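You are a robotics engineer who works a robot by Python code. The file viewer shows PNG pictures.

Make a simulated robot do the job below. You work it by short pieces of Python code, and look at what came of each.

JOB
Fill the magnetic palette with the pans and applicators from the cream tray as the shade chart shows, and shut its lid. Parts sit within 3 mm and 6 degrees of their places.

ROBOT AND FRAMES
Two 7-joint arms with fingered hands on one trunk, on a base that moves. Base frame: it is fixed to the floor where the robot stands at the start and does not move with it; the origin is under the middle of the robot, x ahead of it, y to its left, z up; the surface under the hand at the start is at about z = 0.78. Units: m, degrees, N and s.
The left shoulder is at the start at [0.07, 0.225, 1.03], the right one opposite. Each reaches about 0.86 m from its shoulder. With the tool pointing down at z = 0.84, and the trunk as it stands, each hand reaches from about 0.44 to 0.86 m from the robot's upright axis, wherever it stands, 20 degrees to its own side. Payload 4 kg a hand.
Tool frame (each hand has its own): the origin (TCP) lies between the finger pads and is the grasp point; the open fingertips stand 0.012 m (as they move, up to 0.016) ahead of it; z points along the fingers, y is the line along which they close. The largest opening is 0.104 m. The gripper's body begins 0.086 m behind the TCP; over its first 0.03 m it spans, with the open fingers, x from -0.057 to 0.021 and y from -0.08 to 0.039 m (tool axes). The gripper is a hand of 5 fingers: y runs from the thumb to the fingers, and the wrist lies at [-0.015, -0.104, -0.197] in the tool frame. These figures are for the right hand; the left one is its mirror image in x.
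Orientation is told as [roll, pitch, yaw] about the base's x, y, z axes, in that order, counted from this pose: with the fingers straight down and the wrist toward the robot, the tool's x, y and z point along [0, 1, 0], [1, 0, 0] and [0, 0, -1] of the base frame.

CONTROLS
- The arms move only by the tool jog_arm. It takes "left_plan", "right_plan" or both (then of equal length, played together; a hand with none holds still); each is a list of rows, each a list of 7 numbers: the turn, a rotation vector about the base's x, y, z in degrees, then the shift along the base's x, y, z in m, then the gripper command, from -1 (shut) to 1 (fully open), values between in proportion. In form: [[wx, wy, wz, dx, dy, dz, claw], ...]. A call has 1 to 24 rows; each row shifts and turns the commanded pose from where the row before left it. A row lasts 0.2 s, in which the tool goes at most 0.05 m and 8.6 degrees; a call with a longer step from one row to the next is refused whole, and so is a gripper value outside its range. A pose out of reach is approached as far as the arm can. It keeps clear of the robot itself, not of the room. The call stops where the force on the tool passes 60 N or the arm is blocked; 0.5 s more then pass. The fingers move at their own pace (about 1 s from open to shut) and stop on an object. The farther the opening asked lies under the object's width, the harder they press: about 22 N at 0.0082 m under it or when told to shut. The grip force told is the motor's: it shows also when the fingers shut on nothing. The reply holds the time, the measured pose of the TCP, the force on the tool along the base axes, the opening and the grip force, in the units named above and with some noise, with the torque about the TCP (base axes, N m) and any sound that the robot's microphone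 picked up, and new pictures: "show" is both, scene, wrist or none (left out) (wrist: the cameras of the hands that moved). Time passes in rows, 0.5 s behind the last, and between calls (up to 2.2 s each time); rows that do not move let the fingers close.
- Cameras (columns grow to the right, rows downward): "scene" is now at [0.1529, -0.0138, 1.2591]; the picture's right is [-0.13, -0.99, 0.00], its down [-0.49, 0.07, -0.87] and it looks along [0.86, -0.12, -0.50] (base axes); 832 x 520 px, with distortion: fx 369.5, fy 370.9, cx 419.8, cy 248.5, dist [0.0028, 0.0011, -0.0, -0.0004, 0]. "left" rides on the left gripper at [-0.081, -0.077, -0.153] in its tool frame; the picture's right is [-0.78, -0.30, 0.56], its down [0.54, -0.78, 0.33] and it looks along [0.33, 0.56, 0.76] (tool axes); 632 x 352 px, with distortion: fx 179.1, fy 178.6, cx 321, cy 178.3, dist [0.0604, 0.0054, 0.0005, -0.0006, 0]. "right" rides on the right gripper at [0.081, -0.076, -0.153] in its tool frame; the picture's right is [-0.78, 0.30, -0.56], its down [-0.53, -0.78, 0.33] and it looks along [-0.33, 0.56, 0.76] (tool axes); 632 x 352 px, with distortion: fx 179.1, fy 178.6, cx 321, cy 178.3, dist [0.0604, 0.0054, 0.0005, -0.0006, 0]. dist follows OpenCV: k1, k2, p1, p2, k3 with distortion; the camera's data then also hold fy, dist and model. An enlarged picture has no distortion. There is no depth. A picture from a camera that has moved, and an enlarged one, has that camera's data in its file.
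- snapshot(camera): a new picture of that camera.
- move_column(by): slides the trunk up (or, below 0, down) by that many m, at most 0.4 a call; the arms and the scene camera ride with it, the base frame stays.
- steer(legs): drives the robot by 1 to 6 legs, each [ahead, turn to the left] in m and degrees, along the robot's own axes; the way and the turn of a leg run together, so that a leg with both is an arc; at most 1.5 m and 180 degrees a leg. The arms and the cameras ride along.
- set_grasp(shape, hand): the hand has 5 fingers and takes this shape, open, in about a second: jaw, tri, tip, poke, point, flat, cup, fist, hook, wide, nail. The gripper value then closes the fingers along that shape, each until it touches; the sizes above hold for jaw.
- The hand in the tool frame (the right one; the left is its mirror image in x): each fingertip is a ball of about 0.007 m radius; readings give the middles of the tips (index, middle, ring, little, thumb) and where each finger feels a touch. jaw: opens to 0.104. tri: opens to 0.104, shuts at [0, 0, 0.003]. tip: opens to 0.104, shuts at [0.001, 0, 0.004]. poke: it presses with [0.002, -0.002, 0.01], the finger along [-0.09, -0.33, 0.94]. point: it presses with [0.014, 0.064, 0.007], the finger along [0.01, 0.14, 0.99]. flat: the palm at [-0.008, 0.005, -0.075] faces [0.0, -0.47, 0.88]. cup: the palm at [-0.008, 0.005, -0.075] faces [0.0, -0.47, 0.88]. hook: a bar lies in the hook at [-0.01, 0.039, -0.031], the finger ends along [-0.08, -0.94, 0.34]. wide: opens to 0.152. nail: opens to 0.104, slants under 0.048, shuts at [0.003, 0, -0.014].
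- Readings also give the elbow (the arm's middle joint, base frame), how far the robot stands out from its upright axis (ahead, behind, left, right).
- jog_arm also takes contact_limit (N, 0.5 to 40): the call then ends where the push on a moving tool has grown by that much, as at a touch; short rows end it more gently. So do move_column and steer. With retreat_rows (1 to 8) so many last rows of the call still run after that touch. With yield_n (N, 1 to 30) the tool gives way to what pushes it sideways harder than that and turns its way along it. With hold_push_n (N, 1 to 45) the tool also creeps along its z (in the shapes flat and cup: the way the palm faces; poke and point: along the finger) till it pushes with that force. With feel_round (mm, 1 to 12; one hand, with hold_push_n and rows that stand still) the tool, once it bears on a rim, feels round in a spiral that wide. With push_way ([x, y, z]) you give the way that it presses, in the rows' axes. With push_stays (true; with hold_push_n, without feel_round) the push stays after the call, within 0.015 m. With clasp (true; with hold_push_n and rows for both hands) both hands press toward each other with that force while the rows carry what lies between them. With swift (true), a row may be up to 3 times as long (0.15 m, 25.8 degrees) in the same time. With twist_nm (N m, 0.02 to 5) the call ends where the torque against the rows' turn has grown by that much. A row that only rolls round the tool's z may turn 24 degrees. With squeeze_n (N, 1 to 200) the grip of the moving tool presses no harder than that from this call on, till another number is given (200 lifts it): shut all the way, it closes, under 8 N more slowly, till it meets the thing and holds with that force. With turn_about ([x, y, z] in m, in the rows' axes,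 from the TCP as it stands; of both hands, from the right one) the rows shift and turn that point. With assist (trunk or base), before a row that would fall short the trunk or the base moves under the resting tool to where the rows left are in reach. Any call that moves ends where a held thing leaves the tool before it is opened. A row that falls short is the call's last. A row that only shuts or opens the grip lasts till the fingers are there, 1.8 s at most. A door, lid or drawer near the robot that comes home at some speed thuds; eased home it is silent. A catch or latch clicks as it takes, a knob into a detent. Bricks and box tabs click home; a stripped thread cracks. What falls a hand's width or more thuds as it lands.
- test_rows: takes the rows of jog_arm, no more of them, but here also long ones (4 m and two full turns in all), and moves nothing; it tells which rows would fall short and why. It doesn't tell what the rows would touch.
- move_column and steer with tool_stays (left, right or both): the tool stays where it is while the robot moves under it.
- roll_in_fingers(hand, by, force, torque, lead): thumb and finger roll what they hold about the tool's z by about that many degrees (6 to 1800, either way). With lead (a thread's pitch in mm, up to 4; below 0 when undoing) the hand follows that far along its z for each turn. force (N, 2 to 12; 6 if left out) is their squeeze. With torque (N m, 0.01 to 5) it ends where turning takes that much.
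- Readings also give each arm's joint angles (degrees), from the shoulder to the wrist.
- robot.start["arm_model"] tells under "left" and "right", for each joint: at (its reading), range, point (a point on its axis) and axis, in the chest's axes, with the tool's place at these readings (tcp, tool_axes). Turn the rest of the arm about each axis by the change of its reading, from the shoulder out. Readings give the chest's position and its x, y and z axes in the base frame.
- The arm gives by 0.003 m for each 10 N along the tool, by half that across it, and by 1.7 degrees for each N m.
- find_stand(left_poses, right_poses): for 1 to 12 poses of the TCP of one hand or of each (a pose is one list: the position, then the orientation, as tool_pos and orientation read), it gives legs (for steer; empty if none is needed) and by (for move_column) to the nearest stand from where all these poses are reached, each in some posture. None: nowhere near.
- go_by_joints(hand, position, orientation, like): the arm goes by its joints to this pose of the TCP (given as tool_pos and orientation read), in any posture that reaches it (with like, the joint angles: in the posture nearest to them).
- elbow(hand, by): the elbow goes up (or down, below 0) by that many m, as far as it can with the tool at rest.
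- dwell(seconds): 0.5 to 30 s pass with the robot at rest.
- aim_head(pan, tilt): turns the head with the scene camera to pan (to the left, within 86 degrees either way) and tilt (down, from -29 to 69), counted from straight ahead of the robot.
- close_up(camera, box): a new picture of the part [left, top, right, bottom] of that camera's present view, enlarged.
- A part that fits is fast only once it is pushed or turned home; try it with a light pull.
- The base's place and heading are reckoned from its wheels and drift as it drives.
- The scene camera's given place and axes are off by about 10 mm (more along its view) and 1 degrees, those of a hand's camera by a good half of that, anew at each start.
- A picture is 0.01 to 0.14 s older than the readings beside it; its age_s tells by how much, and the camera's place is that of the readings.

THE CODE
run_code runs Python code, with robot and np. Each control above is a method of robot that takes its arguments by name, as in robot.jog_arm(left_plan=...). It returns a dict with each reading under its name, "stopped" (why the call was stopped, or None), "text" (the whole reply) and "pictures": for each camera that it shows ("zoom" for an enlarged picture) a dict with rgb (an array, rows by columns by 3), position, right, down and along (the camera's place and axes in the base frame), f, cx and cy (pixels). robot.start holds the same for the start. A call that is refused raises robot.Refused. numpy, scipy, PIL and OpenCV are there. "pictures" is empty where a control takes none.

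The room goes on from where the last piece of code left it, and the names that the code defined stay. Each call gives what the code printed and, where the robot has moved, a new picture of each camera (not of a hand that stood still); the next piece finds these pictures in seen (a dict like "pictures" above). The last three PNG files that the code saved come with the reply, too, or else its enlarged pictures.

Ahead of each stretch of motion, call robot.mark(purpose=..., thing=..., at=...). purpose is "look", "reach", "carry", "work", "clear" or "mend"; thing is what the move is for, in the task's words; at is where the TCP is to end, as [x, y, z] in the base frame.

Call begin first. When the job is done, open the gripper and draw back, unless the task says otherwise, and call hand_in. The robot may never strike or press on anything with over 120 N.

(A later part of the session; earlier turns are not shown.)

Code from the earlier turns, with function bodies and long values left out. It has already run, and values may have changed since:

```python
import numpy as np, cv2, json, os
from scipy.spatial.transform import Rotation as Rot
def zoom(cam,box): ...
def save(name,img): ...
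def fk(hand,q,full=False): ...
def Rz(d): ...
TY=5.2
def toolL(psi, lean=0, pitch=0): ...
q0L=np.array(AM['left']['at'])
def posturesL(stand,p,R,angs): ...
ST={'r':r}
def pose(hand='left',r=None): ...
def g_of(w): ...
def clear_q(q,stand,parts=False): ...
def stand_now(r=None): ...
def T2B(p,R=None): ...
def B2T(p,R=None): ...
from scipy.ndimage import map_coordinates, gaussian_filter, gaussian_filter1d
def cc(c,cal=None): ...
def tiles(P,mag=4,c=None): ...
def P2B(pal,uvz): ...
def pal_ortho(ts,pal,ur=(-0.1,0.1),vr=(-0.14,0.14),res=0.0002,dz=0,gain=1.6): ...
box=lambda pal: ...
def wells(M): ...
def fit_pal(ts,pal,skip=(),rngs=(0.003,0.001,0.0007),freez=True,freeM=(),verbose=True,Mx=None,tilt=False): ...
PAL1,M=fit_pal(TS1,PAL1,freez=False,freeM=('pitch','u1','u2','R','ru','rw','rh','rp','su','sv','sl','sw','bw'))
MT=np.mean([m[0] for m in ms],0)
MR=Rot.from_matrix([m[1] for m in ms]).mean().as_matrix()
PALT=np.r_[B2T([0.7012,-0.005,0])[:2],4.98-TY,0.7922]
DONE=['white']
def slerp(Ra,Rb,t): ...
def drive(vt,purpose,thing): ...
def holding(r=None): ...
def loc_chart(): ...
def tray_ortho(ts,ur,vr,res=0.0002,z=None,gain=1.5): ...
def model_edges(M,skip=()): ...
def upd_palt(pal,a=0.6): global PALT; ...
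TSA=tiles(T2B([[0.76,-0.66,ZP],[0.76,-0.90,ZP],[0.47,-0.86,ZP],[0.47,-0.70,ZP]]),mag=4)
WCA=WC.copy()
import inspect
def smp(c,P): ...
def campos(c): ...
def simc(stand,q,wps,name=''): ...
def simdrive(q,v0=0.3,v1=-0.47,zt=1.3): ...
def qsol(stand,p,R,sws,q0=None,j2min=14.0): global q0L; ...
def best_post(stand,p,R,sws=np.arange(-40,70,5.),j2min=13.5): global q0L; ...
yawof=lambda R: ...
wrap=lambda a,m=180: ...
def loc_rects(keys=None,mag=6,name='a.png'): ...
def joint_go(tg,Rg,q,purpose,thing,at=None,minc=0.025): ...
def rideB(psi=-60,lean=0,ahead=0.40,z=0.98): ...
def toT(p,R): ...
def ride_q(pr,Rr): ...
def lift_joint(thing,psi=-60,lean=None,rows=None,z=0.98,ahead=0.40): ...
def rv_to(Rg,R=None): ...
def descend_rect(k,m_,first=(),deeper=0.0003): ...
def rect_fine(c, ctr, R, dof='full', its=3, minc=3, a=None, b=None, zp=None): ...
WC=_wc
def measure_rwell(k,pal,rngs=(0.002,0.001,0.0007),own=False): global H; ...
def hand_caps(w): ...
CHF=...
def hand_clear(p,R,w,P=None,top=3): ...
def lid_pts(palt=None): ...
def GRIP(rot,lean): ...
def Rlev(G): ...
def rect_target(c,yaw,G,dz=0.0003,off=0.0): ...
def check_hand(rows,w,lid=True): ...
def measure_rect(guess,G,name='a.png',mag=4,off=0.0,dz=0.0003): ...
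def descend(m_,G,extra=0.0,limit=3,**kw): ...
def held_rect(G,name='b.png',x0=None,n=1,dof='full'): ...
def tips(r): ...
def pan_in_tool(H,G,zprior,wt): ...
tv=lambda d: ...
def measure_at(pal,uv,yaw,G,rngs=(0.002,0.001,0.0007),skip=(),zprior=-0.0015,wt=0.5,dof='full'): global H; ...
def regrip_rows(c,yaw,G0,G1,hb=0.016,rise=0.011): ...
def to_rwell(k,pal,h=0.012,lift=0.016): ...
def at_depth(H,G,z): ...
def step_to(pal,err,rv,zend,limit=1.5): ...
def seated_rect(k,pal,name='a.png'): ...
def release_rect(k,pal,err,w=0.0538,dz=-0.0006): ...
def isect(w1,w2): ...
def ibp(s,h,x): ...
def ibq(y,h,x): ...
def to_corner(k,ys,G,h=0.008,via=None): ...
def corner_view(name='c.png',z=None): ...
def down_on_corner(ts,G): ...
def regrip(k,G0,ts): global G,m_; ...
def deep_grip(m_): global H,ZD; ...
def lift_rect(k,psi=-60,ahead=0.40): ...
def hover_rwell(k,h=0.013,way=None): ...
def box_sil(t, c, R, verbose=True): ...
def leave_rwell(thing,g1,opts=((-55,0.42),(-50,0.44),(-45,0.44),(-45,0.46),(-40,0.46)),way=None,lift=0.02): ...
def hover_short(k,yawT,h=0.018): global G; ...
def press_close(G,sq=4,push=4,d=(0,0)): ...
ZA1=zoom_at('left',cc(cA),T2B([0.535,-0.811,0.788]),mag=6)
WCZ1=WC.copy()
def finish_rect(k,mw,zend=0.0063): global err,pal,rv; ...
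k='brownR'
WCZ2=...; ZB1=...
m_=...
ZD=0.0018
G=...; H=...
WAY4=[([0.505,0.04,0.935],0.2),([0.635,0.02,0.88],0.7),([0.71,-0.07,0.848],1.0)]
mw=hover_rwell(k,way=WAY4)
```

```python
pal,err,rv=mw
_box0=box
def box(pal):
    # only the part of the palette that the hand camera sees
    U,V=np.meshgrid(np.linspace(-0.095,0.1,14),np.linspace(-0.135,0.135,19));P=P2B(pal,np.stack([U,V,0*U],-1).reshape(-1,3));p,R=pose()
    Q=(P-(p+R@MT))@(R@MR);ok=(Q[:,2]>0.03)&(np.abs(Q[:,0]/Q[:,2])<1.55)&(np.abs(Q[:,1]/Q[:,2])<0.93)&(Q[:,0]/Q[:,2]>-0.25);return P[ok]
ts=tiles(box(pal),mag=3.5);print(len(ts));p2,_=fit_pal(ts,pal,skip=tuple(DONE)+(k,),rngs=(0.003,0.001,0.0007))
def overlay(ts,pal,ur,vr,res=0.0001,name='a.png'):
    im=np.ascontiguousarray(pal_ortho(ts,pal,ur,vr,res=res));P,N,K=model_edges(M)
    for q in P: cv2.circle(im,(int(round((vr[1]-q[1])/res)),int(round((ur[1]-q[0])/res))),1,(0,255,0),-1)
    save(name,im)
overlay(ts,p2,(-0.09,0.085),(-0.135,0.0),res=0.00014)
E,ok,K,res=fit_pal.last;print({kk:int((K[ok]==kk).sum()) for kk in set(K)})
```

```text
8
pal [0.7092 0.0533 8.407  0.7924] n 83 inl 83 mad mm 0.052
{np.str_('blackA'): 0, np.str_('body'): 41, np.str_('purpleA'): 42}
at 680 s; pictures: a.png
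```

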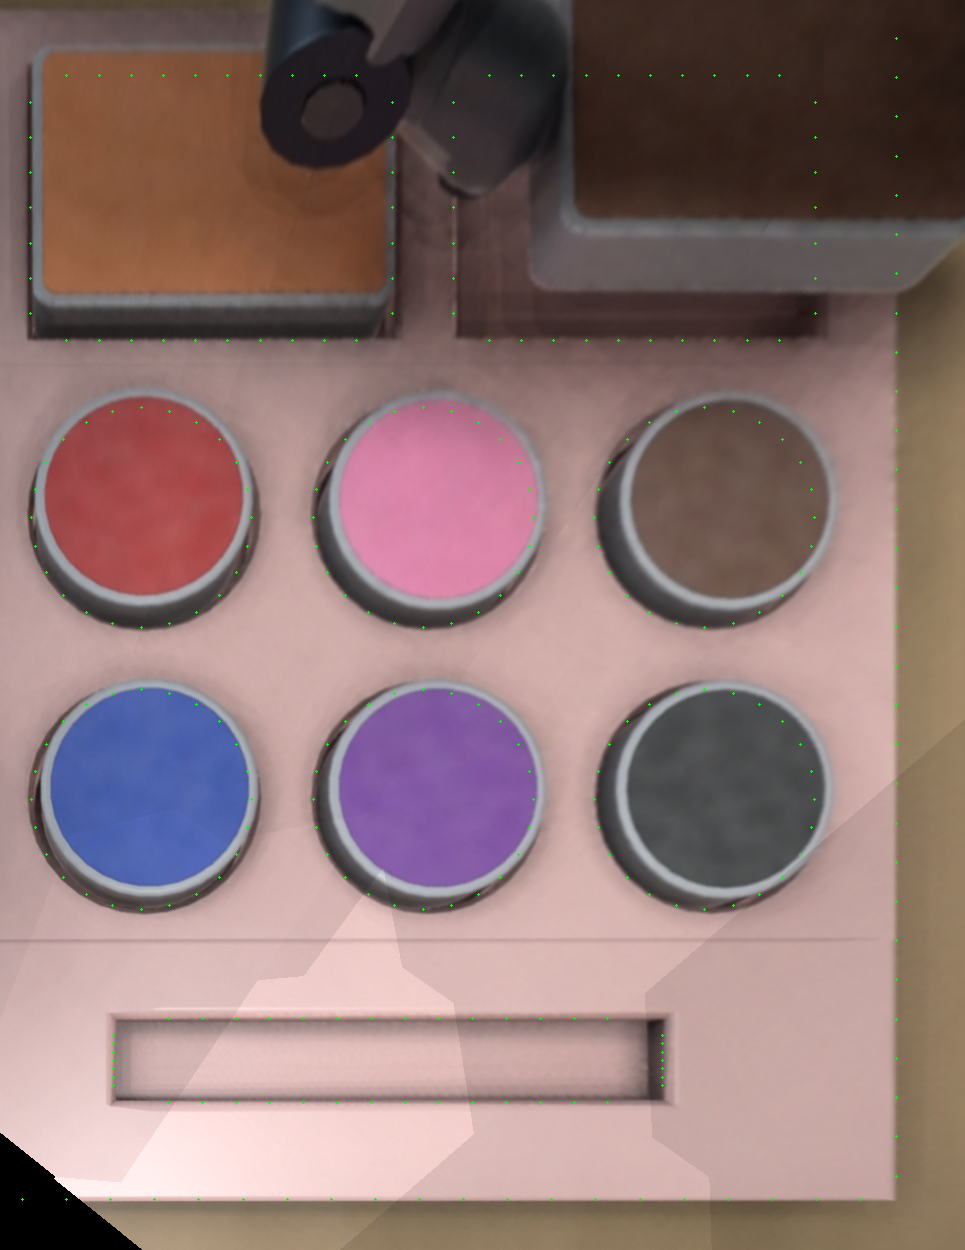

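```python
def finish_rect(k,mw,zend=0.0063,bias=(0,0)):
    global pal,err,rv
    pal,err,rv=mw;err=err+np.r_[bias,0]
    for it in range(2):
        r=step_to(pal,err,rv,zend)
        pal,err,rv=measure_at(pal,wells(M)[k],-90,G,skip=(k,),zprior=ZD,wt=0.5)
        if err is None or not holding(): return False
        err=err+np.r_[bias,0]
        if np.linalg.norm(err[:2])<0.0011 and abs(rv[2])<0.7 and err[2]>-zend-0.0012: break
    else: print('not released');return False
    pal,ok=release_rect(k,pal,err*0.65,w=max(0.0502,ST['r']['left_width']+0.0034),dz=float(np.clip(err[2]+zend-0.0003,-0.001,0)));return ok
mw=measure_at(p2,wells(M)[k],-90,G,skip=(k,),zprior=ZD,wt=0.5)
ok=finish_rect(k,mw,zend=0.0068,bias=(0.0001,-0.0003));print(ok)
z=zoom('scene',[320,180,430,260]);save('c.png',cv2.convertScaleAbs(z['rgb'],alpha=1.7))
```

```text
pal [0.7092 0.0533 8.4374 0.7924] n 84 inl 83 mad mm 0.073
  held rect: top centre rel. ball line (pan axes) mm [ 0.59 -0.76  1.88] turn [-0.   0.6  1. ] [17, 30, 25, 34] mad 0.037
  pan->place mm [  6.2    2.57 -13.58] turn (palette axes) [-0.9  0.  -0.8]
  t 681.4 stop: None p [0.7827, -0.0267, 0.7912] [17.6, -0.2, -82.8] F [0.5, -1.2, -0.8] w 0.0498 q [23.1, 50.4, -6.3, 26.6, 84.9, -33.6, -74.3] 
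  tips [-0.0009, 0.0306, -0.013] [-0.0008, -0.0314, -0.0121] ff 3.8 touch [[-0.0004, 0.0264, -0.0136], None, None, None, [-0.0012, -0.0247, -0.0131]]
pal [0.7102 0.0535 8.5311 0.793 ] n 84 inl 83 mad mm 0.094
  held rect: top centre rel. ball line (pan axes) mm [ 0.53 -0.3   1.78] turn [0.5 0.5 0.1] [20, 30, 32, 34] mad 0.032
  pan->place mm [ 0.44  0.57 -7.08] turn (palette axes) [-0.8  0.6  1.1]
  t 682.1 stop: None p [0.7844, -0.0264, 0.7897] [17.5, -0.2, -81.8] F [-0.4, 0.2, 0.0] w 0.0498 q [23.0, 50.4, -6.8, 26.9, 84.1, -32.9, -72.2] 
  tips [-0.0009, 0.0306, -0.013] [-0.0008, -0.0314, -0.0121] ff 4.3 touch [[-0.0009, 0.025, -0.0125], None, None, None, [-0.0011, -0.0254, -0.0134]]
pal [0.7103 0.0532 8.3891 0.7929] n 83 inl 83 mad mm 0.095
  held rect: top centre rel. ball line (pan axes) mm [ 0.51 -0.31  1.82] turn [0.5 0.5 0.1] [19, 30, 30, 34] mad 0.034
  pan->place mm [-0.25  0.57 -6.77] turn (palette axes) [-0.8  0.6 -0. ]
  t 683.1 stop: None p [0.7846, -0.0265, 0.7908] [17.6, -0.2, -81.7] F [-0.7, -1.3, 2.0] w 0.0525 q [23.3, 50.4, -6.8, 26.7, 84.0, -33.0, -72.3] 
  tips [-0.0008, 0.0319, -0.0101] [-0.0006, -0.0324, -0.012] ff 0.0 touch [None, None, None, None, [-0.0057, -0.0351, -0.0047]]
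  seated: offset mm [ 0.57 -0.72] yaw -0.1 [30, 17, 31, 34] mad 0.037 | full: height 2.8 tilt [-0.  -0.2]
True
at 683 s; pictures: scene, left, b.png, a.png, c.png
```

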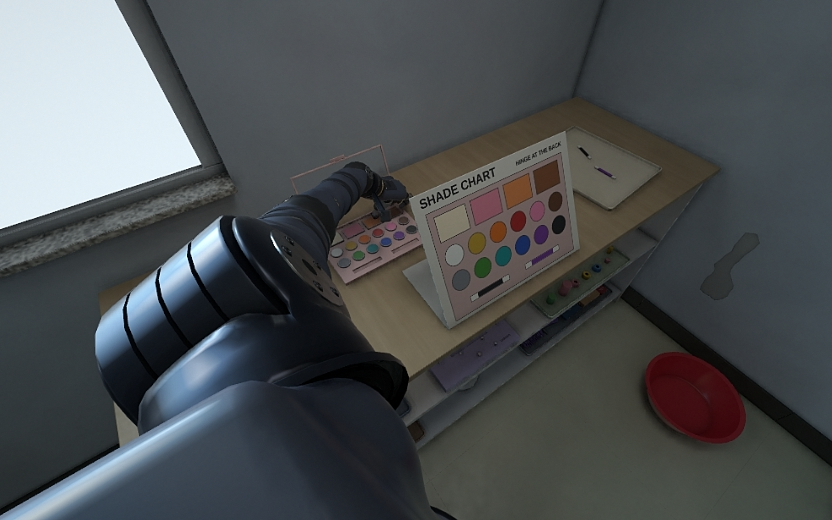

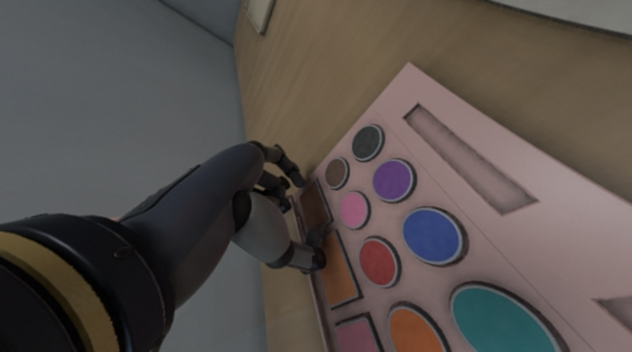

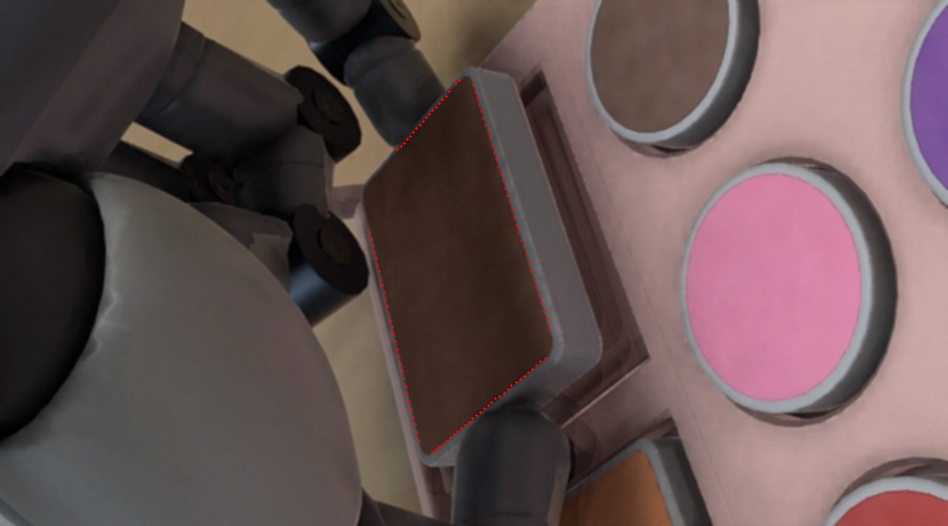

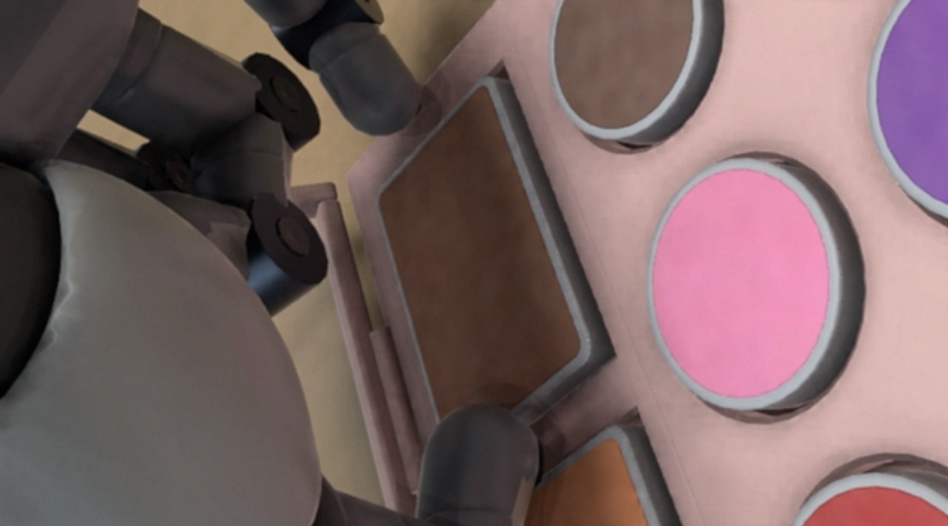

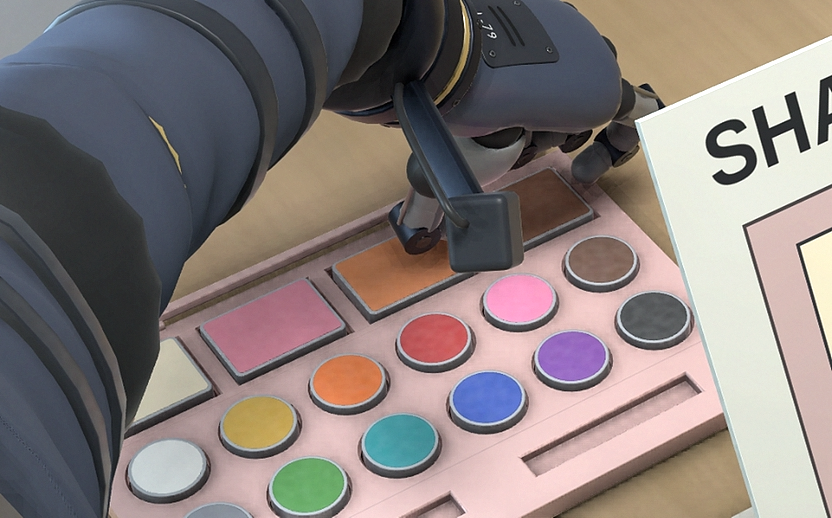

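```python
DONE.append('brownR');upd_palt(pal,a=0.7)
def best_post(stand,p,R,sws=np.arange(-20,115,10.),j2min=13.5,j7=None):
    global q0L
    psi=np.degrees(np.arctan2(R[1,1],R[0,1]));psi=psi-360 if psi>150 else psi
    q0L=np.array([5,30,50,65,40,-60,0.]);q0L[6]=np.clip(psi if j7 is None else j7,-160,160)
    d,res=posturesL(stand,np.array(p),R,angs=sws)
    return d,[(int(an),int(c*1e3)) for an,q,e,c,E in res if e<0.004 and q[1]>=j2min],{int(an):q for an,q,e,c,E in res if e<0.004}
PBA=np.array([-0.002,-0.0005,-0.0140])
for k in ('blackA','purpleA'):
    w=P2B(PALT,[*wells(M)[k],0.008]);print(k,w)
    for psi,lean in ((0,0),(0,-15),(0,-25),(-180,0),(-180,15)):
        Rg=toolL(psi+PALT[2],lean,-1.5);tg=w-Rg@PBA;print('  psi',psi,'lean',lean,'hand:',hand_clear(tg,Rg,0.015)[1],'| lid',hand_clear(tg,Rg,0.015,lid_pts())[1])
        if hand_clear(tg,Rg,0.015)[0]<0.01: continue
        for vP in ((0.30,0.38,0.45) if psi==0 else (0.0,0.08,0.15,0.22,0.30)):
            d,o,_=best_post([0.024,vP,-90,1.30],tg,Rg);print('      v %.2f d %.3f'%(vP,d),o)
```

```text
palette in map [ 0.6969 -0.0631  0.0627  0.7924] was [ 0.697  -0.0652 -1.0422  0.7924]
blackA [ 0.6338 -0.0091  0.8004]
  psi 0 lean 0 hand: cam 27 rod 34 wrist 40 | lid idx2 97 idx1 99 mcp 107
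      v 0.30 d 0.477 [(30, 17), (40, 17), (50, 17), (60, 17), (70, 17), (80, 17), (90, 17), (100, 17), (110, 17)]
      v 0.38 d 0.519 [(10, 17), (20, 17), (30, 17), (40, 17), (50, 17), (60, 17), (70, 17), (80, 17), (90, 17), (100, 17), (110, 17)]
      v 0.45 d 0.563 [(0, 17), (10, 17), (20, 17), (30, 17), (40, 17), (50, 17), (60, 17), (70, 17), (80, 17), (90, 17), (100, 17), (110, 17)]
  psi 0 lean -15 hand: cam 22 rod 38 wrist 86 | lid idx2 97 idx1 99 mcp 106
      v 0.30 d 0.465 [(30, 15), (40, 15), (50, 15), (60, 15), (70, 15), (80, 15), (90, 15), (100, 15), (110, 15)]
      v 0.38 d 0.501 [(20, 15), (30, 15), (40, 15), (50, 15), (60, 15), (70, 15), (80, 15), (90, 15), (100, 15), (110, 15)]
      v 0.45 d 0.540 [(10, 15), (20, 15), (30, 15), (40, 15), (50, 15), (60, 15), (70, 15), (80, 15), (90, 15), (100, 15), (110, 15)]
  psi 0 lean -25 hand: cam 39 rod 55 wrist 113 | lid idx2 97 idx1 99 mcp 106
      v 0.30 d 0.465 [(40, 31), (50, 31), (60, 31), (70, 31), (80, 31), (90, 31), (100, 31), (110, 31)]
      v 0.38 d 0.496 [(30, 31), (40, 31), (50, 31), (60, 31), (70, 31), (80, 31), (90, 31), (100, 31), (110, 31)]
      v 0.45 d 0.532 [(10, 31), (20, 31), (30, 31), (40, 31), (50, 31), (60, 31), (70, 31), (80, 31), (90, 31), (100, 31), (110, 31)]
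  psi -180 lean 0 hand: palmL 129 mcp 131 little 134 | lid wrist 52 cam 79 rod 86
      v 0.00 d 0.589 [(50, 40), (60, 49), (70, 58), (80, 65), (90, 72), (100, 78), (110, 82)]
      v 0.08 d 0.589 [(40, 62), (50, 71), (60, 79), (70, 86), (80, 92), (90, 97), (100, 100), (110, 103)]
      v 0.15 d 0.597 [(30, 73), (40, 82), (50, 89), (60, 96), (70, 102), (80, 107), (90, 110), (100, 113), (110, 114)]
      v 0.22 d 0.613 [(10, 70), (20, 79), (30, 87), (40, 94), (50, 100), (60, 105), (70, 109), (80, 113), (90, 115), (100, 116), (110, 116)]
      v 0.30 d 0.641 []
  psi -180 lean 15 hand: palmL 129 mcp 130 little 132 | lid wrist 52 cam 82 rod 86
      v 0.00 d 0.595 [(60, 74), (70, 82), (80, 89), (90, 94), (100, 99)]
      v 0.08 d 0.589 [(40, 90), (50, 99), (60, 107), (70, 114), (80, 119), (90, 124), (100, 127), (110, 129)]
      v 0.15 d 0.592 [(30, 104), (40, 113), (50, 121), (60, 128), (70, 133), (80, 138), (90, 141), (100, 143), (110, 143)]
      v 0.22 d 0.603 [(10, 103), (20, 113), (30, 121), (40, 129), (50, 136), (60, 141), (70, 145), (80, 148), (90, 149), (100, 149), (110, 149)]
      v 0.30 d 0.625 [(-20, 100), (-10, 107), (0, 114), (10, 121), (20, 127), (30, 132), (40, 137), (50, 141), (60, 144), (70, 147), (80, 149), (90, 149), (100, 149), (110, 149)]
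purpleA [ 0.6333 -0.1177  0.8004]
  psi 0 lean 0 hand: wrist -21 rod 13 cam 29 | lid idx2 97 idx1 99 mcp 107
  psi 0 lean -15 hand: wrist -11 cam 20 rod 20 | lid idx2 97 idx1 99 mcp 106
  psi 0 lean -25 hand: wrist 14 cam 17 rod 28 | lid idx2 97 idx1 99 mcp 106
      v 0.30 d 0.510 [(20, 8), (30, 8), (40, 8), (50, 8), (60, 8), (70, 8), (80, 8), (90, 8), (100, 8), (110, 8)]
      v 0.38 d 0.554 [(10, 8), (20, 8), (30, 8), (40, 8), (50, 8), (60, 8), (70, 8), (80, 8), (90, 8), (100, 8), (110, 8)]
      v 0.45 d 0.599 [(-10, 8), (0, 8), (10, 8), (20, 8), (30, 8), (40, 8), (50, 8), (60, 8), (70, 8), (80, 8), (90, 8), (100, 8), (110, 8)]
  psi -180 lean 0 hand: palmI 129 palmL 130 mcp 130 | lid wrist 52 cam 78 rod 86
      v 0.00 d 0.591 [(40, -28), (50, -20), (60, -9), (70, 2), (80, 14), (90, 25), (100, 36), (110, 47)]
      v 0.08 d 0.605 [(30, -17), (40, -7), (50, 2), (60, 11), (70, 21), (80, 30), (90, 38), (100, 46), (110, 53)]
      v 0.15 d 0.625 [(-20, -45), (-10, -38), (0, -30), (10, -21), (20, -12), (30, -4), (40, 3), (50, 11), (60, 18), (70, 25), (80, 31), (90, 36), (100, 41), (110, 44)]
      v 0.22 d 0.653 []
      v 0.30 d 0.691 []
  psi -180 lean 15 hand: palmL 125 mcp 127 little 130 | lid wrist 52 cam 69 rod 86
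      v 0.00 d 0.588 [(40, -3), (50, 6), (60, 15), (70, 24), (80, 33), (90, 42), (100, 50), (110, 57)]
      v 0.08 d 0.596 [(20, 0), (30, 13), (40, 23), (50, 32), (60, 40), (70, 48), (80, 55), (90, 61), (100, 67), (110, 71)]
      v 0.15 d 0.612 [(-20, -22), (-10, -11), (0, 0), (10, 10), (20, 20), (30, 29), (40, 38), (50, 46), (60, 53), (70, 59), (80, 64), (90, 68), (100, 72), (110, 74)]
      v 0.22 d 0.634 [(-20, 11), (-10, 16), (0, 21), (10, 26), (20, 32), (30, 37), (40, 41), (50, 45), (60, 49), (70, 52), (80, 55), (90, 57), (100, 59), (110, 59)]
      v 0.30 d 0.669 []
at 683 s; pictures: none, as the robot has not moved
```

```python
APP={'blackA':[0.6405,-0.8448,-20.0],'purpleA':[0.5345,-0.8098,1.0]}
SW=np.arange(60,175,10.)
for k in ('purpleA','blackA'):
    Rg=toolL(APP[k][2]-90,0,-1.5);tg=np.r_[APP[k][:2],0.7925]-Rg@PBA
    for zt in (1.30,1.36):
        for v in (-0.47,-0.40):
            d,o,Q=best_post([0.028,v,-90,zt],tg,Rg,sws=SW);print(k,zt,v,'d %.3f'%d,o,Q.get(130,np.zeros(1)).round())
print('ride')
for psi in (-100,-140,-180):
    for u,z in ((0.66,0.86),(0.66,0.90)):
        for dv in (-0.17,-0.27):
            Rg=toolL(psi,0,-1.5);d,o,Q=best_post([0.028,-0.1,-90,1.30],[u,-0.1+dv,z],Rg,sws=SW)
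            print(psi,u,z,dv,'d %.3f'%d,[(a,int(1e3*simdrive(Q[a],0.15,-0.47))) for a in (70,90,110,130,150) if a in Q],Q.get(110,np.zeros(1)).round())
```

```text
purpleA 1.3 -0.47 d 0.470 [(60, -9), (70, -18), (80, -24), (90, -11), (100, 11), (110, 36), (120, 61), (130, 83), (140, 104), (150, 122)] [-25.  79. -31.  93. -30. -10. 111.]
purpleA 1.3 -0.4 d 0.499 [(60, -27), (70, -32), (80, -31), (90, -9), (100, 14), (110, 38), (120, 60), (130, 81), (140, 99), (150, 116)] [ 35.  78. -90.  85. -21.  -9. 112.]
purpleA 1.36 -0.47 d 0.514 [(60, 14), (70, 6), (80, 4), (90, 15), (100, 32), (110, 52), (120, 71), (130, 91), (140, 109), (150, 125), (160, 139)] [ -6.  71. -52.  81. -58.  -9. 137.]
purpleA 1.36 -0.4 d 0.540 [(60, 0), (70, -6), (80, 0), (90, 14), (100, 32), (110, 51), (120, 69), (130, 87), (140, 104), (150, 118)] [ 27.  68. -84.  73. -54.  -8. 143.]
blackA 1.3 -0.47 d 0.587 [(60, 0), (70, 4), (80, 18), (90, 37), (100, 57), (110, 78), (120, 99)] [0.]
blackA 1.3 -0.4 d 0.616 [(60, 11), (70, 16), (80, 26), (90, 39), (100, 54), (110, 68), (120, 83)] [0.]
blackA 1.36 -0.47 d 0.623 [(60, 67), (70, 70), (80, 76), (90, 84), (100, 94), (110, 105), (120, 117)] [0.]
blackA 1.36 -0.4 d 0.650 [] [0.]
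ride
-100 0.66 0.86 -0.17 d 0.505 [(70, -5), (90, 25)] [0.]
-100 0.66 0.86 -0.27 d 0.514 [(70, 0), (90, 25), (110, 25)] [-66.  63.  35.  81. 129. -33. -73.]
-100 0.66 0.9 -0.17 d 0.486 [(70, 19), (90, 25)] [0.]
-100 0.66 0.9 -0.27 d 0.496 [(70, 22), (90, 25)] [0.]
-140 0.66 0.86 -0.17 d 0.559 [(70, 13), (90, 55), (110, 92)] [ -63.   62.   36.   66.  132.  -69. -116.]
-140 0.66 0.86 -0.27 d 0.575 [(70, 22), (90, 63), (110, 97), (130, 106)] [ -42.   72.   14.   60.  136.  -66. -111.]
-140 0.66 0.9 -0.17 d 0.543 [(70, 33), (90, 78)] [0.]
-140 0.66 0.9 -0.27 d 0.559 [(70, 40), (90, 87), (110, 94)] [ -59.   74.   32.   66.  137.  -66. -107.]
-180 0.66 0.86 -0.17 d 0.583 [(70, 25), (90, 64), (110, 93), (130, 93), (150, 93)] [ -44.   71.   17.   56.  120.  -88. -143.]
-180 0.66 0.86 -0.27 d 0.611 [(70, 38), (90, 67), (110, 92), (130, 95), (150, 95)] [   9.   74.  -36.   42.  126.  -90. -141.]
-180 0.66 0.9 -0.17 d 0.567 [(70, 42), (90, 73), (110, 73)] [ -61.   72.   34.   63.  122.  -90. -140.]
-180 0.66 0.9 -0.27 d 0.596 [(70, 54), (90, 75), (110, 75), (130, 75)] [  -3.   79.  -23.   50.  127.  -90. -137.]
at 683 s; pictures: none, as the robot has not moved
```

```python
_wc=WC.copy();WC=WCZ1.copy();print('cam1',B2T(cc(ZA1)['position']))
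save('a.png',cv2.resize(cv2.convertScaleAbs(ZA1['rgb'],alpha=1.6),None,fx=2,fy=2))
im1=tray_ortho([ZA1],(0.485,0.585),(-0.83,-0.79),res=0.0001,z=0.7875,gain=1.6)
WC=WCZ2.copy();print('cam2',B2T(campos(ZB1)));im2=tray_ortho(ZB1,(0.485,0.585),(-0.83,-0.79),res=0.0001,z=0.7875,gain=1.6)
im4=tray_ortho(ZB1,(0.59,0.69),(-0.865,-0.825),res=0.0001,z=0.7875,gain=1.6)
WC=WCA.copy();print('cam3',B2T(campos(TSA)));im3=tray_ortho(TSA,(0.485,0.585),(-0.83,-0.79),res=0.0001,z=0.7875,gain=1.6);WC=_wc
n=min(x.shape[0] for x in(im1,im2,im3,im4));save('b.png',np.hstack([x[:n] for x in(im1,im2,im3,im4)]))
```

```text
cam1 [ 0.3558 -0.783   0.9287]
cam2 [ 0.568  -0.8104  0.9465]
cam3 [ 0.5223 -0.786   0.9448]
at 683 s; pictures: a.png, b.png
```

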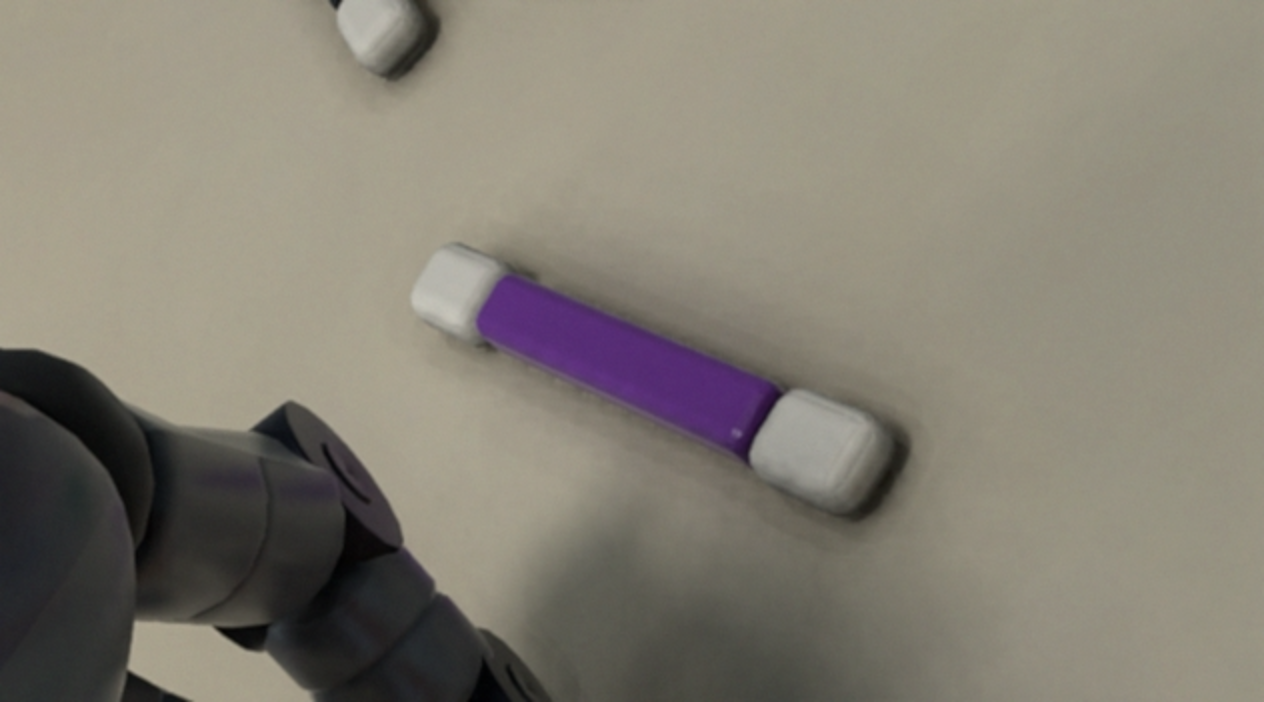

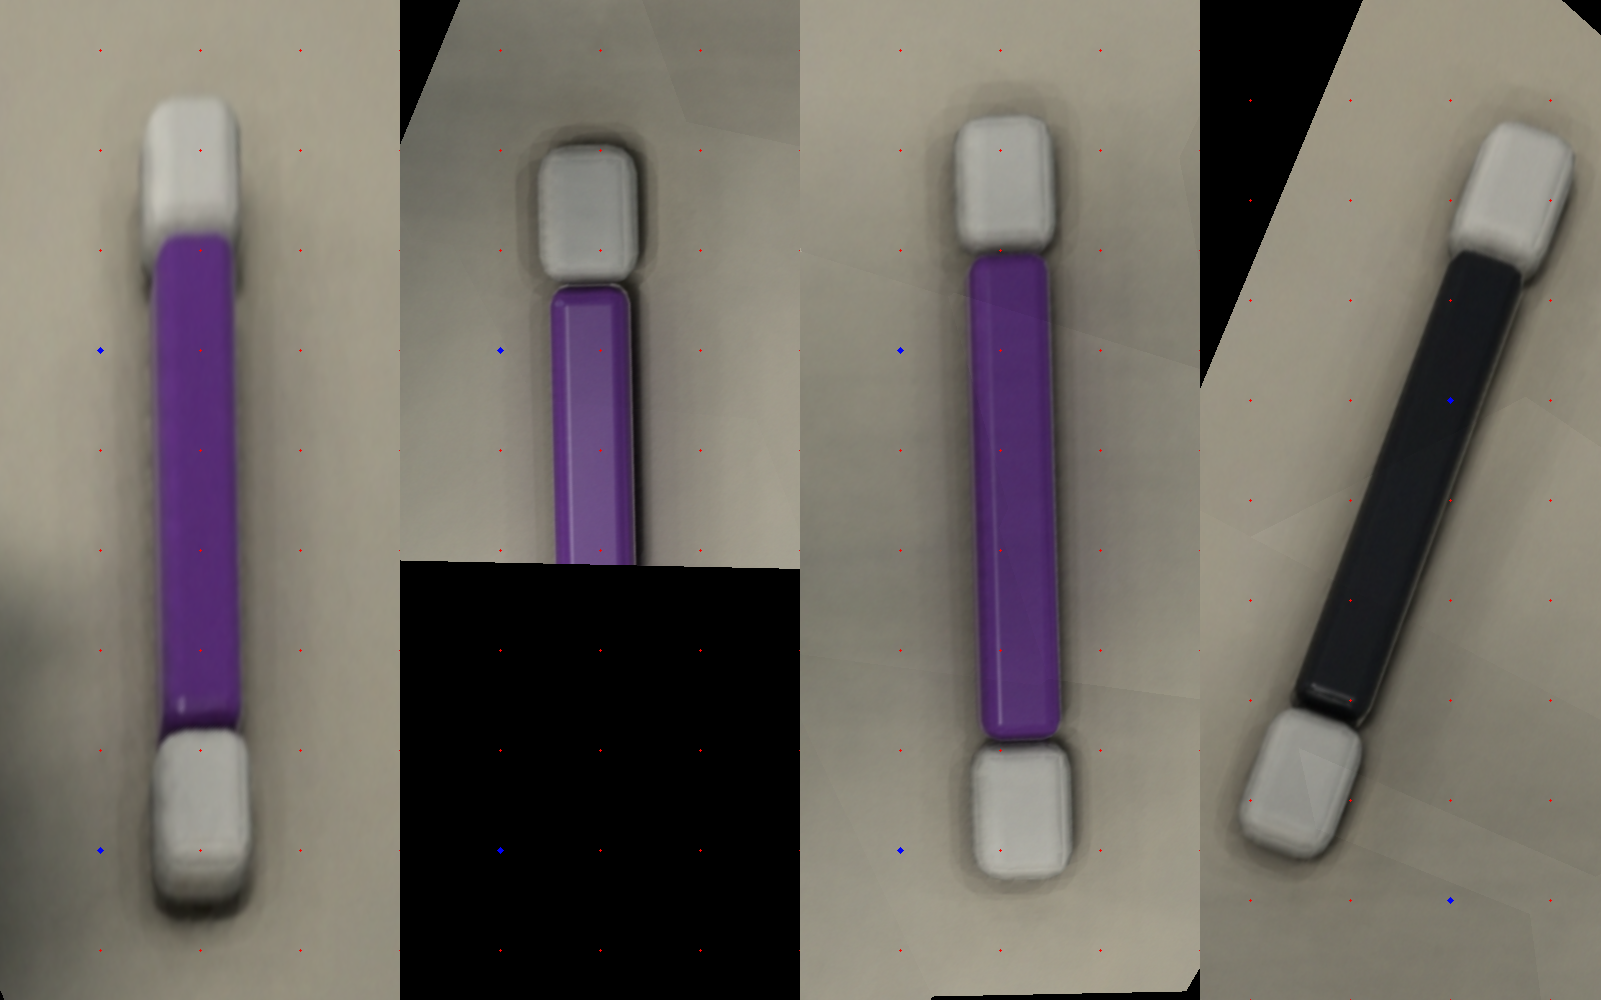

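```python
AL,AH=0.0755/2,0.0030     # half length, height of the axis over the floor
def silw(w,h,r,t): return w+(h-2*r)*abs(t)+2*r*(np.sqrt(1+t*t)-1)
def app_fit(c,ctr,R,rng=0.004,its=2,name=None,ends=(-1,1),xs=None,gain=1.6):
    ctr=np.array(ctr,float);R=R.copy();p=campos(c)
    for it in range(its):
        q=(p-ctr)@R;t=q[1]/q[2];pts=[];ys=np.arange(-rng-0.008,rng+0.008,0.00005);rg=rng if it==0 else min(rng,0.0012)
        for x in (xs if xs is not None else np.r_[np.arange(-0.0335,-0.027,0.002),np.arange(-0.021,0.0211,0.002),np.arange(0.0275,0.034,0.002)]):
            W=silw(0.0098,0.0062,0.002,t) if abs(x)>0.025 else silw(0.0078,0.0055,0.0015,t)
            L=np.stack(np.broadcast_arrays(x+np.linspace(-0.0009,0.0009,7)[:,None]-ys[None]*0,ys[None],0.),-1);I=np.log(smp(c,ctr+L@R.T)+8).mean(0)
            if np.isnan(I).any(): continue
            g=gaussian_filter1d(I,3,axis=0,order=1);gm=np.linalg.norm(g-0.5*g.mean(1,keepdims=True),axis=1);n=int(round(W/2/0.00005));mx=np.maximum.reduce([np.roll(gm,s_) for s_ in range(-7,8)])
            sc=np.sqrt(np.roll(mx,n)*np.roll(mx,-n))+0.1*(np.roll(gm,n)+np.roll(gm,-n));sc[np.abs(ys)>rg]=0;j=sc.argmax()
            a=j-n-9+gm[j-n-9:j-n+10].argmax();b=j+n-9+gm[j+n-9:j+n+10].argmax()
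            if abs((b-a)*0.00005-W)<0.0007: pts.append([x,(ys[a]+ys[b])/2,ys[a],ys[b],(b-a)*0.00005-W])
        pts=np.array(pts)
        if len(pts)<5: print('  applicator: too few',len(pts));return None
        best=None
        for i in range(len(pts)):
            for j in range(i+2,len(pts)):
                s_=(pts[j,1]-pts[i,1])/(pts[j,0]-pts[i,0]);e=np.abs(pts[:,1]-pts[i,1]-s_*(pts[:,0]-pts[i,0]));sc=np.exp(-(e/0.0002)**2).sum()
                if abs(s_)<0.15 and (best is None or sc>best[0]): best=(sc,e<0.0003)
        inl=best[1];s_,y0=np.polyfit(pts[inl,0],pts[inl,1],1);draw=ctr+np.vstack([np.c_[pts[inl,0],pts[inl,2],0*pts[inl,0]],np.c_[pts[inl,0],pts[inl,3],0*pts[inl,0]]])@R.T
        ctr=ctr+R[:,1]*y0;R=R@Rz(np.degrees(s_));q=(p-ctr)@R;eo={}
        for e in ends:
            tx=(q[0]-e*AL)/q[2];E=AL+(0.0031-0.002)*abs(tx)+0.002*(np.sqrt(1+tx*tx)-1);xx=np.arange(-rg-0.001,rg+0.001,0.00005);yc=-np.sign(tx*e)*(-0.0011)*q[1]/q[2]*-1*0
            L=np.stack(np.broadcast_arrays(e*(E+xx)[None],np.linspace(-0.002,0.002,9)[:,None],0.),-1);I=np.log(smp(c,ctr+L@R.T)+8).mean(0)
            if np.isnan(I).any(): continue
            g=gaussian_filter1d(I,3,axis=0,order=1);gm=np.linalg.norm(g-0.6*g.mean(1,keepdims=True),axis=1)*(g.mean(1)<0.002);j=gm[10:-10].argmax()+10;eo[e]=e*xx[j];draw=np.vstack([draw,ctr+R@np.array([e*(E+xx[j]),0,0])])
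        if eo: ctr=ctr+R[:,0]*np.mean(list(eo.values()))
    if name:
        X,Y=np.meshgrid(np.arange(-0.046,0.046,0.00008),np.arange(0.016,-0.016,-0.00008));im=np.ascontiguousarray(np.clip(np.nan_to_num(smp(c,ctr+np.stack([X,Y,0*X],-1)@R.T))*gain,0,255).astype(np.uint8))
        for d in (draw-ctr)@R: cv2.circle(im,(int(round((d[0]+0.046)/0.00008)),int(round((0.016-d[1])/0.00008))),2,(255,0,0),-1)
        cv2.line(im,(0,200),(1150,200),(0,255,0),1);app_fit.im=im
        if name is not True: save(name,im)
    return dict(c=ctr,R=R,n=int(inl.sum()),span=(pts[inl,0].min().round(4),pts[inl,0].max().round(4)),ends={k_:round(v*1e3,2) for k_,v in eo.items()},dw=round(float(np.median(pts[inl,4]))*1e3,2))
_wc=WC.copy();ims=[]
for nm,c_,wc,k_ in (('TSA',TSA,WCA,'purpleA'),('TSA',TSA,WCA,'blackA'),('ZB1',ZB1,WCZ2,'blackA'),('ZA1',[ZA1],WCZ1,'purpleA')):
    WC=wc.copy();P,R=T2B([*APP[k_][:2],0.785+AH],Rz(APP[k_][2]));e=app_fit(c_,P,R,name=True);ims.append(app_fit.im)
    print(nm,k_,B2T(e['c']).round(4),round(yawof(e['R'])-TY+WC[2],2),e['n'],e['span'],e['ends'],e['dw'])
WC=_wc;save('a.png',np.vstack(ims))
```

```text
TSA purpleA [ 0.5351 -0.8113  0.788 ] 1.6 30 (np.float64(-0.0335), np.float64(0.0335)) {-1: np.float64(0.05), 1: np.float64(-0.15)} -0.6
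TSA blackA [ 0.6436 -0.8467  0.788 ] -19.72 29 (np.float64(-0.0335), np.float64(0.0315)) {-1: np.float64(0.3), 1: np.float64(-0.3)} -0.57
ZB1 blackA [ 0.6404 -0.8454  0.788 ] -20.02 30 (np.float64(-0.0335), np.float64(0.0335)) {-1: np.float64(0.5), 1: np.float64(-0.5)} -0.43
ZA1 purpleA [ 0.5337 -0.8094  0.788 ] 0.52 5 (np.float64(-0.0295), np.float64(0.0335)) {-1: np.float64(0.35), 1: np.float64(-0.3)} -0.42
at 683 s; pictures: a.png
```

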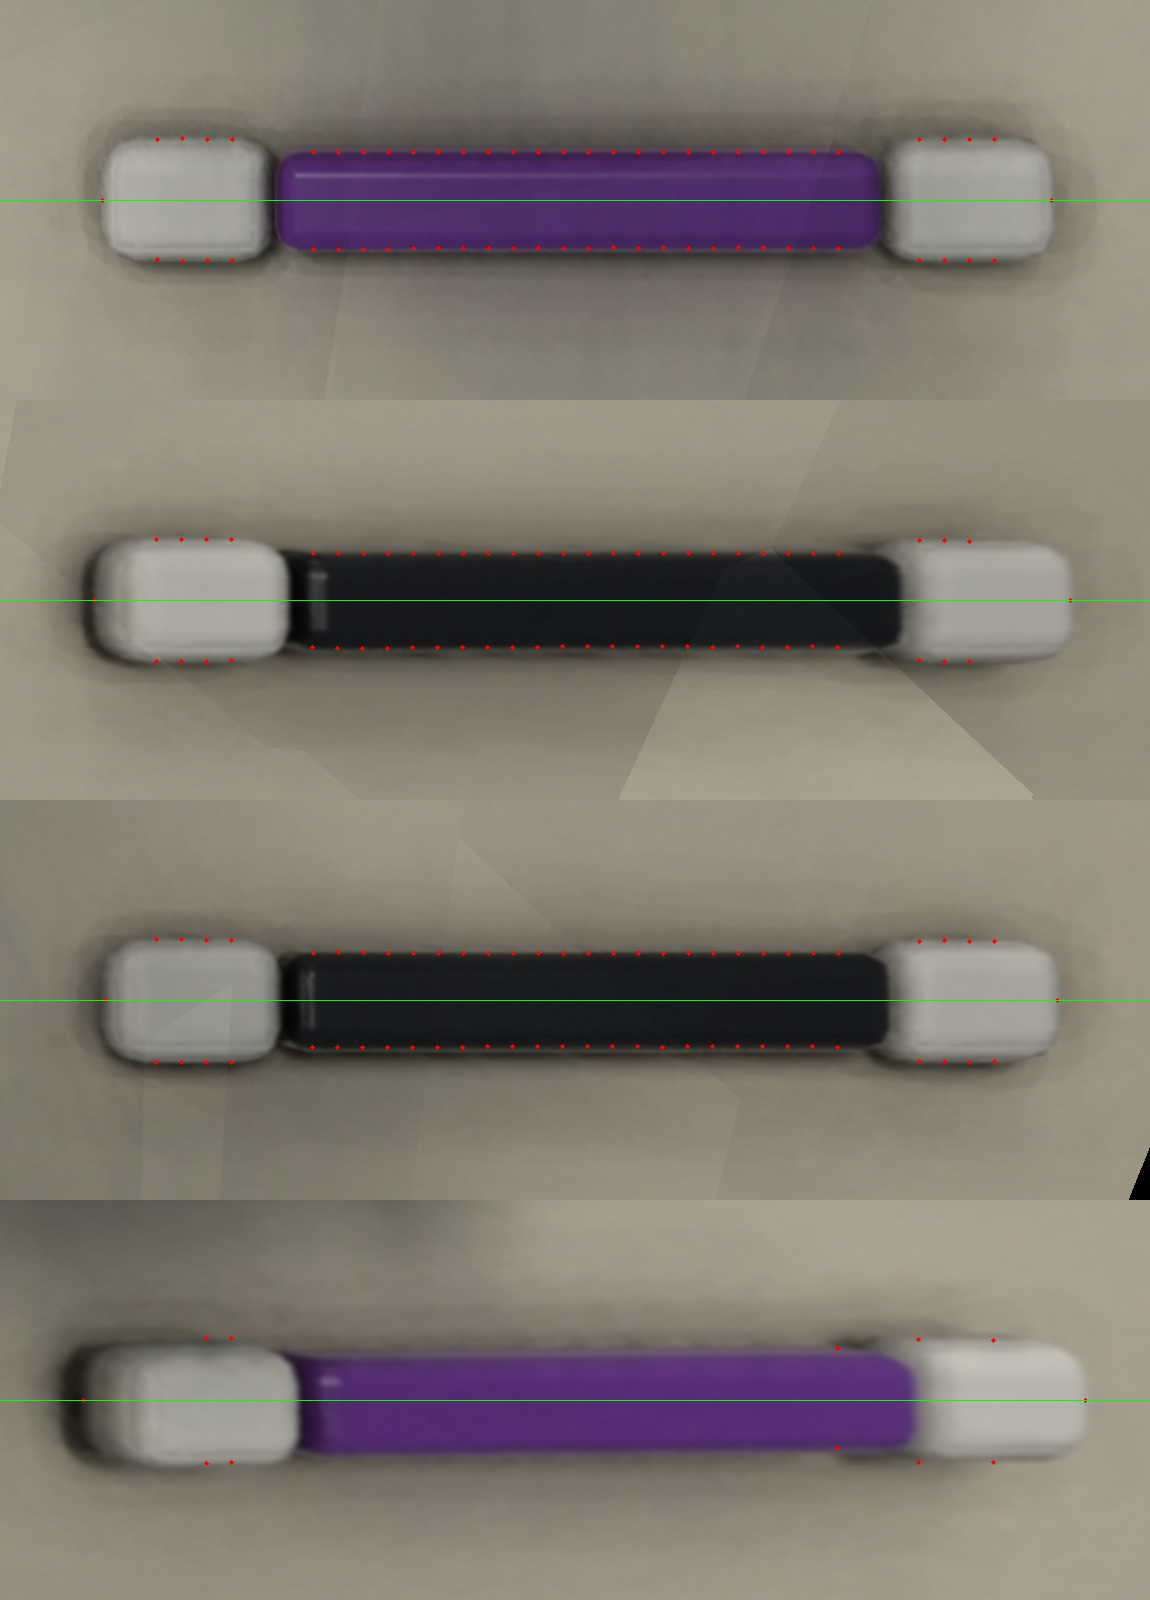

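```python
AL=0.0375
exec(inspect.getsource(app_fit).replace('0.0098','0.0094').replace('0.0078','0.0073'))
tt,vv=np.meshgrid(np.linspace(0,1,25),np.linspace(-0.47,-0.09,20));STRUT=np.c_[0.50+0.075*tt.ravel(),vv.ravel(),0.975-0.193*tt.ravel()]
OBS_=np.vstack([CHF[::3],STRUT]);LP=lid_pts()
def fkT(stand,q):
    Rb=Rz(stand[2]);t,Rt=fk('left',q);return np.array([stand[0],stand[1],stand[3]])+Rb@t,Rb@Rt
def allclear(stand,q,w=0.02):
    p,R=fkT(stand,q);return np.array([min(clear_q(q,stand,True)[0][:2]),hand_clear(p,R,w,OBS_)[0],hand_clear(p,R,w,lid_pts())[0],p[2]-0.78])
def drive_clear(q,v0,v1,zt=1.30): return np.min([allclear([0.026,x,-90,zt],q) for x in np.linspace(v0,v1,14)],0)
def jclear(stand,qa,qb): return np.min([allclear(stand,x) for x in np.linspace(qa,qb,15)],0)
def qhigh(stand,p,R,sw,q0):
    global q0L
    q0L=np.array(q0,float);d,res=posturesL(stand,np.array(p),R,angs=[sw]);return res[0][1] if res and res[0][2]<0.004 else None
GA=dict(rot=90,lean=0,pitch=-1.5,PB=PBA,g=g_of(0.017))
st=stand_now();q0=np.array(ST['r']['left_joint angles']);p0T,R0T=toT(*pose())
q1=simc(st,q0,[(p0T+[-0.003,0,0.02],R0T),(p0T+[-0.03,0.03,0.05],R0T)],'out')
f=lambda x:(x*1e3).round()
for psi,u,dv,z,sw in ((-110,0.68,-0.36,0.85,100),(-110,0.68,-0.36,0.85,110),(-120,0.675,-0.35,0.85,105),(-110,0.68,-0.36,0.87,100)):
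    qr=qhigh(st,[u,st[1]+dv,z],toolL(psi,0,-1.5),sw,[-10,68,-10,60,120,-40,-70])
    if qr is None: print('none');continue
    print(psi,u,dv,z,sw,qr.round(),'to ride',f(jclear(st,q1,qr)),'drive',f(drive_clear(qr,0.31,-0.47)))
    s2=[0.028,-0.47,-90,1.3]
    for k in ('blackA','purpleA'):
        Rg=toolL(APP[k][2]-90,0,-1.5);tg=np.r_[APP[k][:2],0.7925]-Rg@PBA;q2=simc(s2,qr,[(tg+[0,0,0.02],Rg),(tg,Rg)],'    '+k)
        for dv2 in (-0.18,):
            pr=np.array([0.655,-0.47+dv2,0.85]);q3=simc(s2,q2,[(tg+[0,0,0.02],Rg),(pr,toolL(-179.9,0,-1.5))],'       loaded');print('           drive',f(drive_clear(q3,-0.47,0.17)))
```

```text
out                    [186.  91. 109.  61. 190. 183.] sw 85 err 0 n3 [ -5.  63.  -4.  61.  78. -29. -38.]
-110 0.68 -0.36 0.85 100 [-19.  70.  -1.  57. 129. -48. -82.] to ride [107.  68.  50.  51.] drive [74. 78. 79. 70.]
    blackA             [ 46.  46. 262. 218. 389. 342.] sw 94 err 0 n4 [ -9.  61. -10.  55. 122. -42. -82.]
       loaded          [ 62.  60. 207. 197. 188. 230.] sw 120 err 0 n12 [ -41.   75.    5.   55.  129.  -84. -145.]
           drive [102.  61.  70.  70.]
    purpleA            [113.  84. 167. 187. 328. 270.] sw 130 err 0 n7 [-25.  79. -31.  93. 150.  10. -69.]
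       loaded          [111.  79. 166. 127. 188. 230.] sw 112 err 0 n15 [ -40.   72.   10.   55.  123.  -86. -143.]
           drive [94. 61. 70. 70.]
-110 0.68 -0.36 0.85 110 [-17.  75. -11.  57. 141. -44. -86.] to ride [107.  68.  50.  50.] drive [87. 78. 79. 70.]
    blackA             [ 65.  64. 262. 218. 389. 342.] sw 103 err 0 n4 [ -7.  65. -20.  55. 132. -39. -86.]
       loaded          [ 83.  80. 207. 197. 188. 230.] sw 135 err 0 n12 [ -40.   82.  -10.   55.  143.  -79. -150.]
           drive [117.  61.  70.  70.]
    purpleA            [129.  78. 167. 187. 328. 270.] sw 127 err 0 n7 [-29.  78. -24.  93. 160.   9. -81.]
       loaded          [138.  93. 166. 127. 188. 230.] sw 123 err 0 n15 [ -42.   77.    2.   55.  133.  -82. -146.]
           drive [106.  61.  70.  70.]
-120 0.675 -0.35 0.85 105 [-13.  73. -11.  52. 136. -54. -94.] to ride [107.  68.  50.  46.] drive [82. 93. 72. 70.]
    blackA             [ 61.  60. 264. 213. 381. 339.] sw 101 err 0 n4 [ -7.  64. -17.  55. 130. -40. -85.]
       loaded          [ 79.  76. 207. 197. 188. 230.] sw 132 err 0 n12 [ -41.   81.   -6.   55.  140.  -79. -149.]
           drive [114.  61.  70.  70.]
    purpleA            [130.  79. 166. 179. 328. 270.] sw 128 err 0 n6 [-29.  78. -25.  93. 158.   9. -79.]
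       loaded          [135.  94. 166. 127. 188. 230.] sw 122 err 0 n15 [ -42.   76.    3.   55.  131.  -83. -146.]
           drive [105.  61.  70.  70.]
-110 0.68 -0.36 0.87 100 [-25.  72.   6.  60. 128. -48. -79.] to ride [107.  68.  49.  58.] drive [87. 75. 88. 90.]
    blackA             [ 42.  42. 262. 216. 386. 337.] sw 92 err 0 n4 [ -9.  61.  -8.  55. 120. -43. -81.]
       loaded          [ 57.  55. 207. 197. 188. 230.] sw 116 err 0 n12 [ -41.   74.    7.   55.  126.  -85. -144.]
           drive [99. 61. 70. 70.]
    purpleA            [121.  83. 163. 187. 324. 266.] sw 130 err 0 n7 [-26.  79. -30.  93. 152.   9. -71.]
       loaded          [120.  86. 166. 127. 188. 230.] sw 115 err 0 n15 [ -40.   73.    8.   55.  125.  -85. -144.]
           drive [97. 61. 70. 70.]
at 683 s; pictures: none, as the robot has not moved
```

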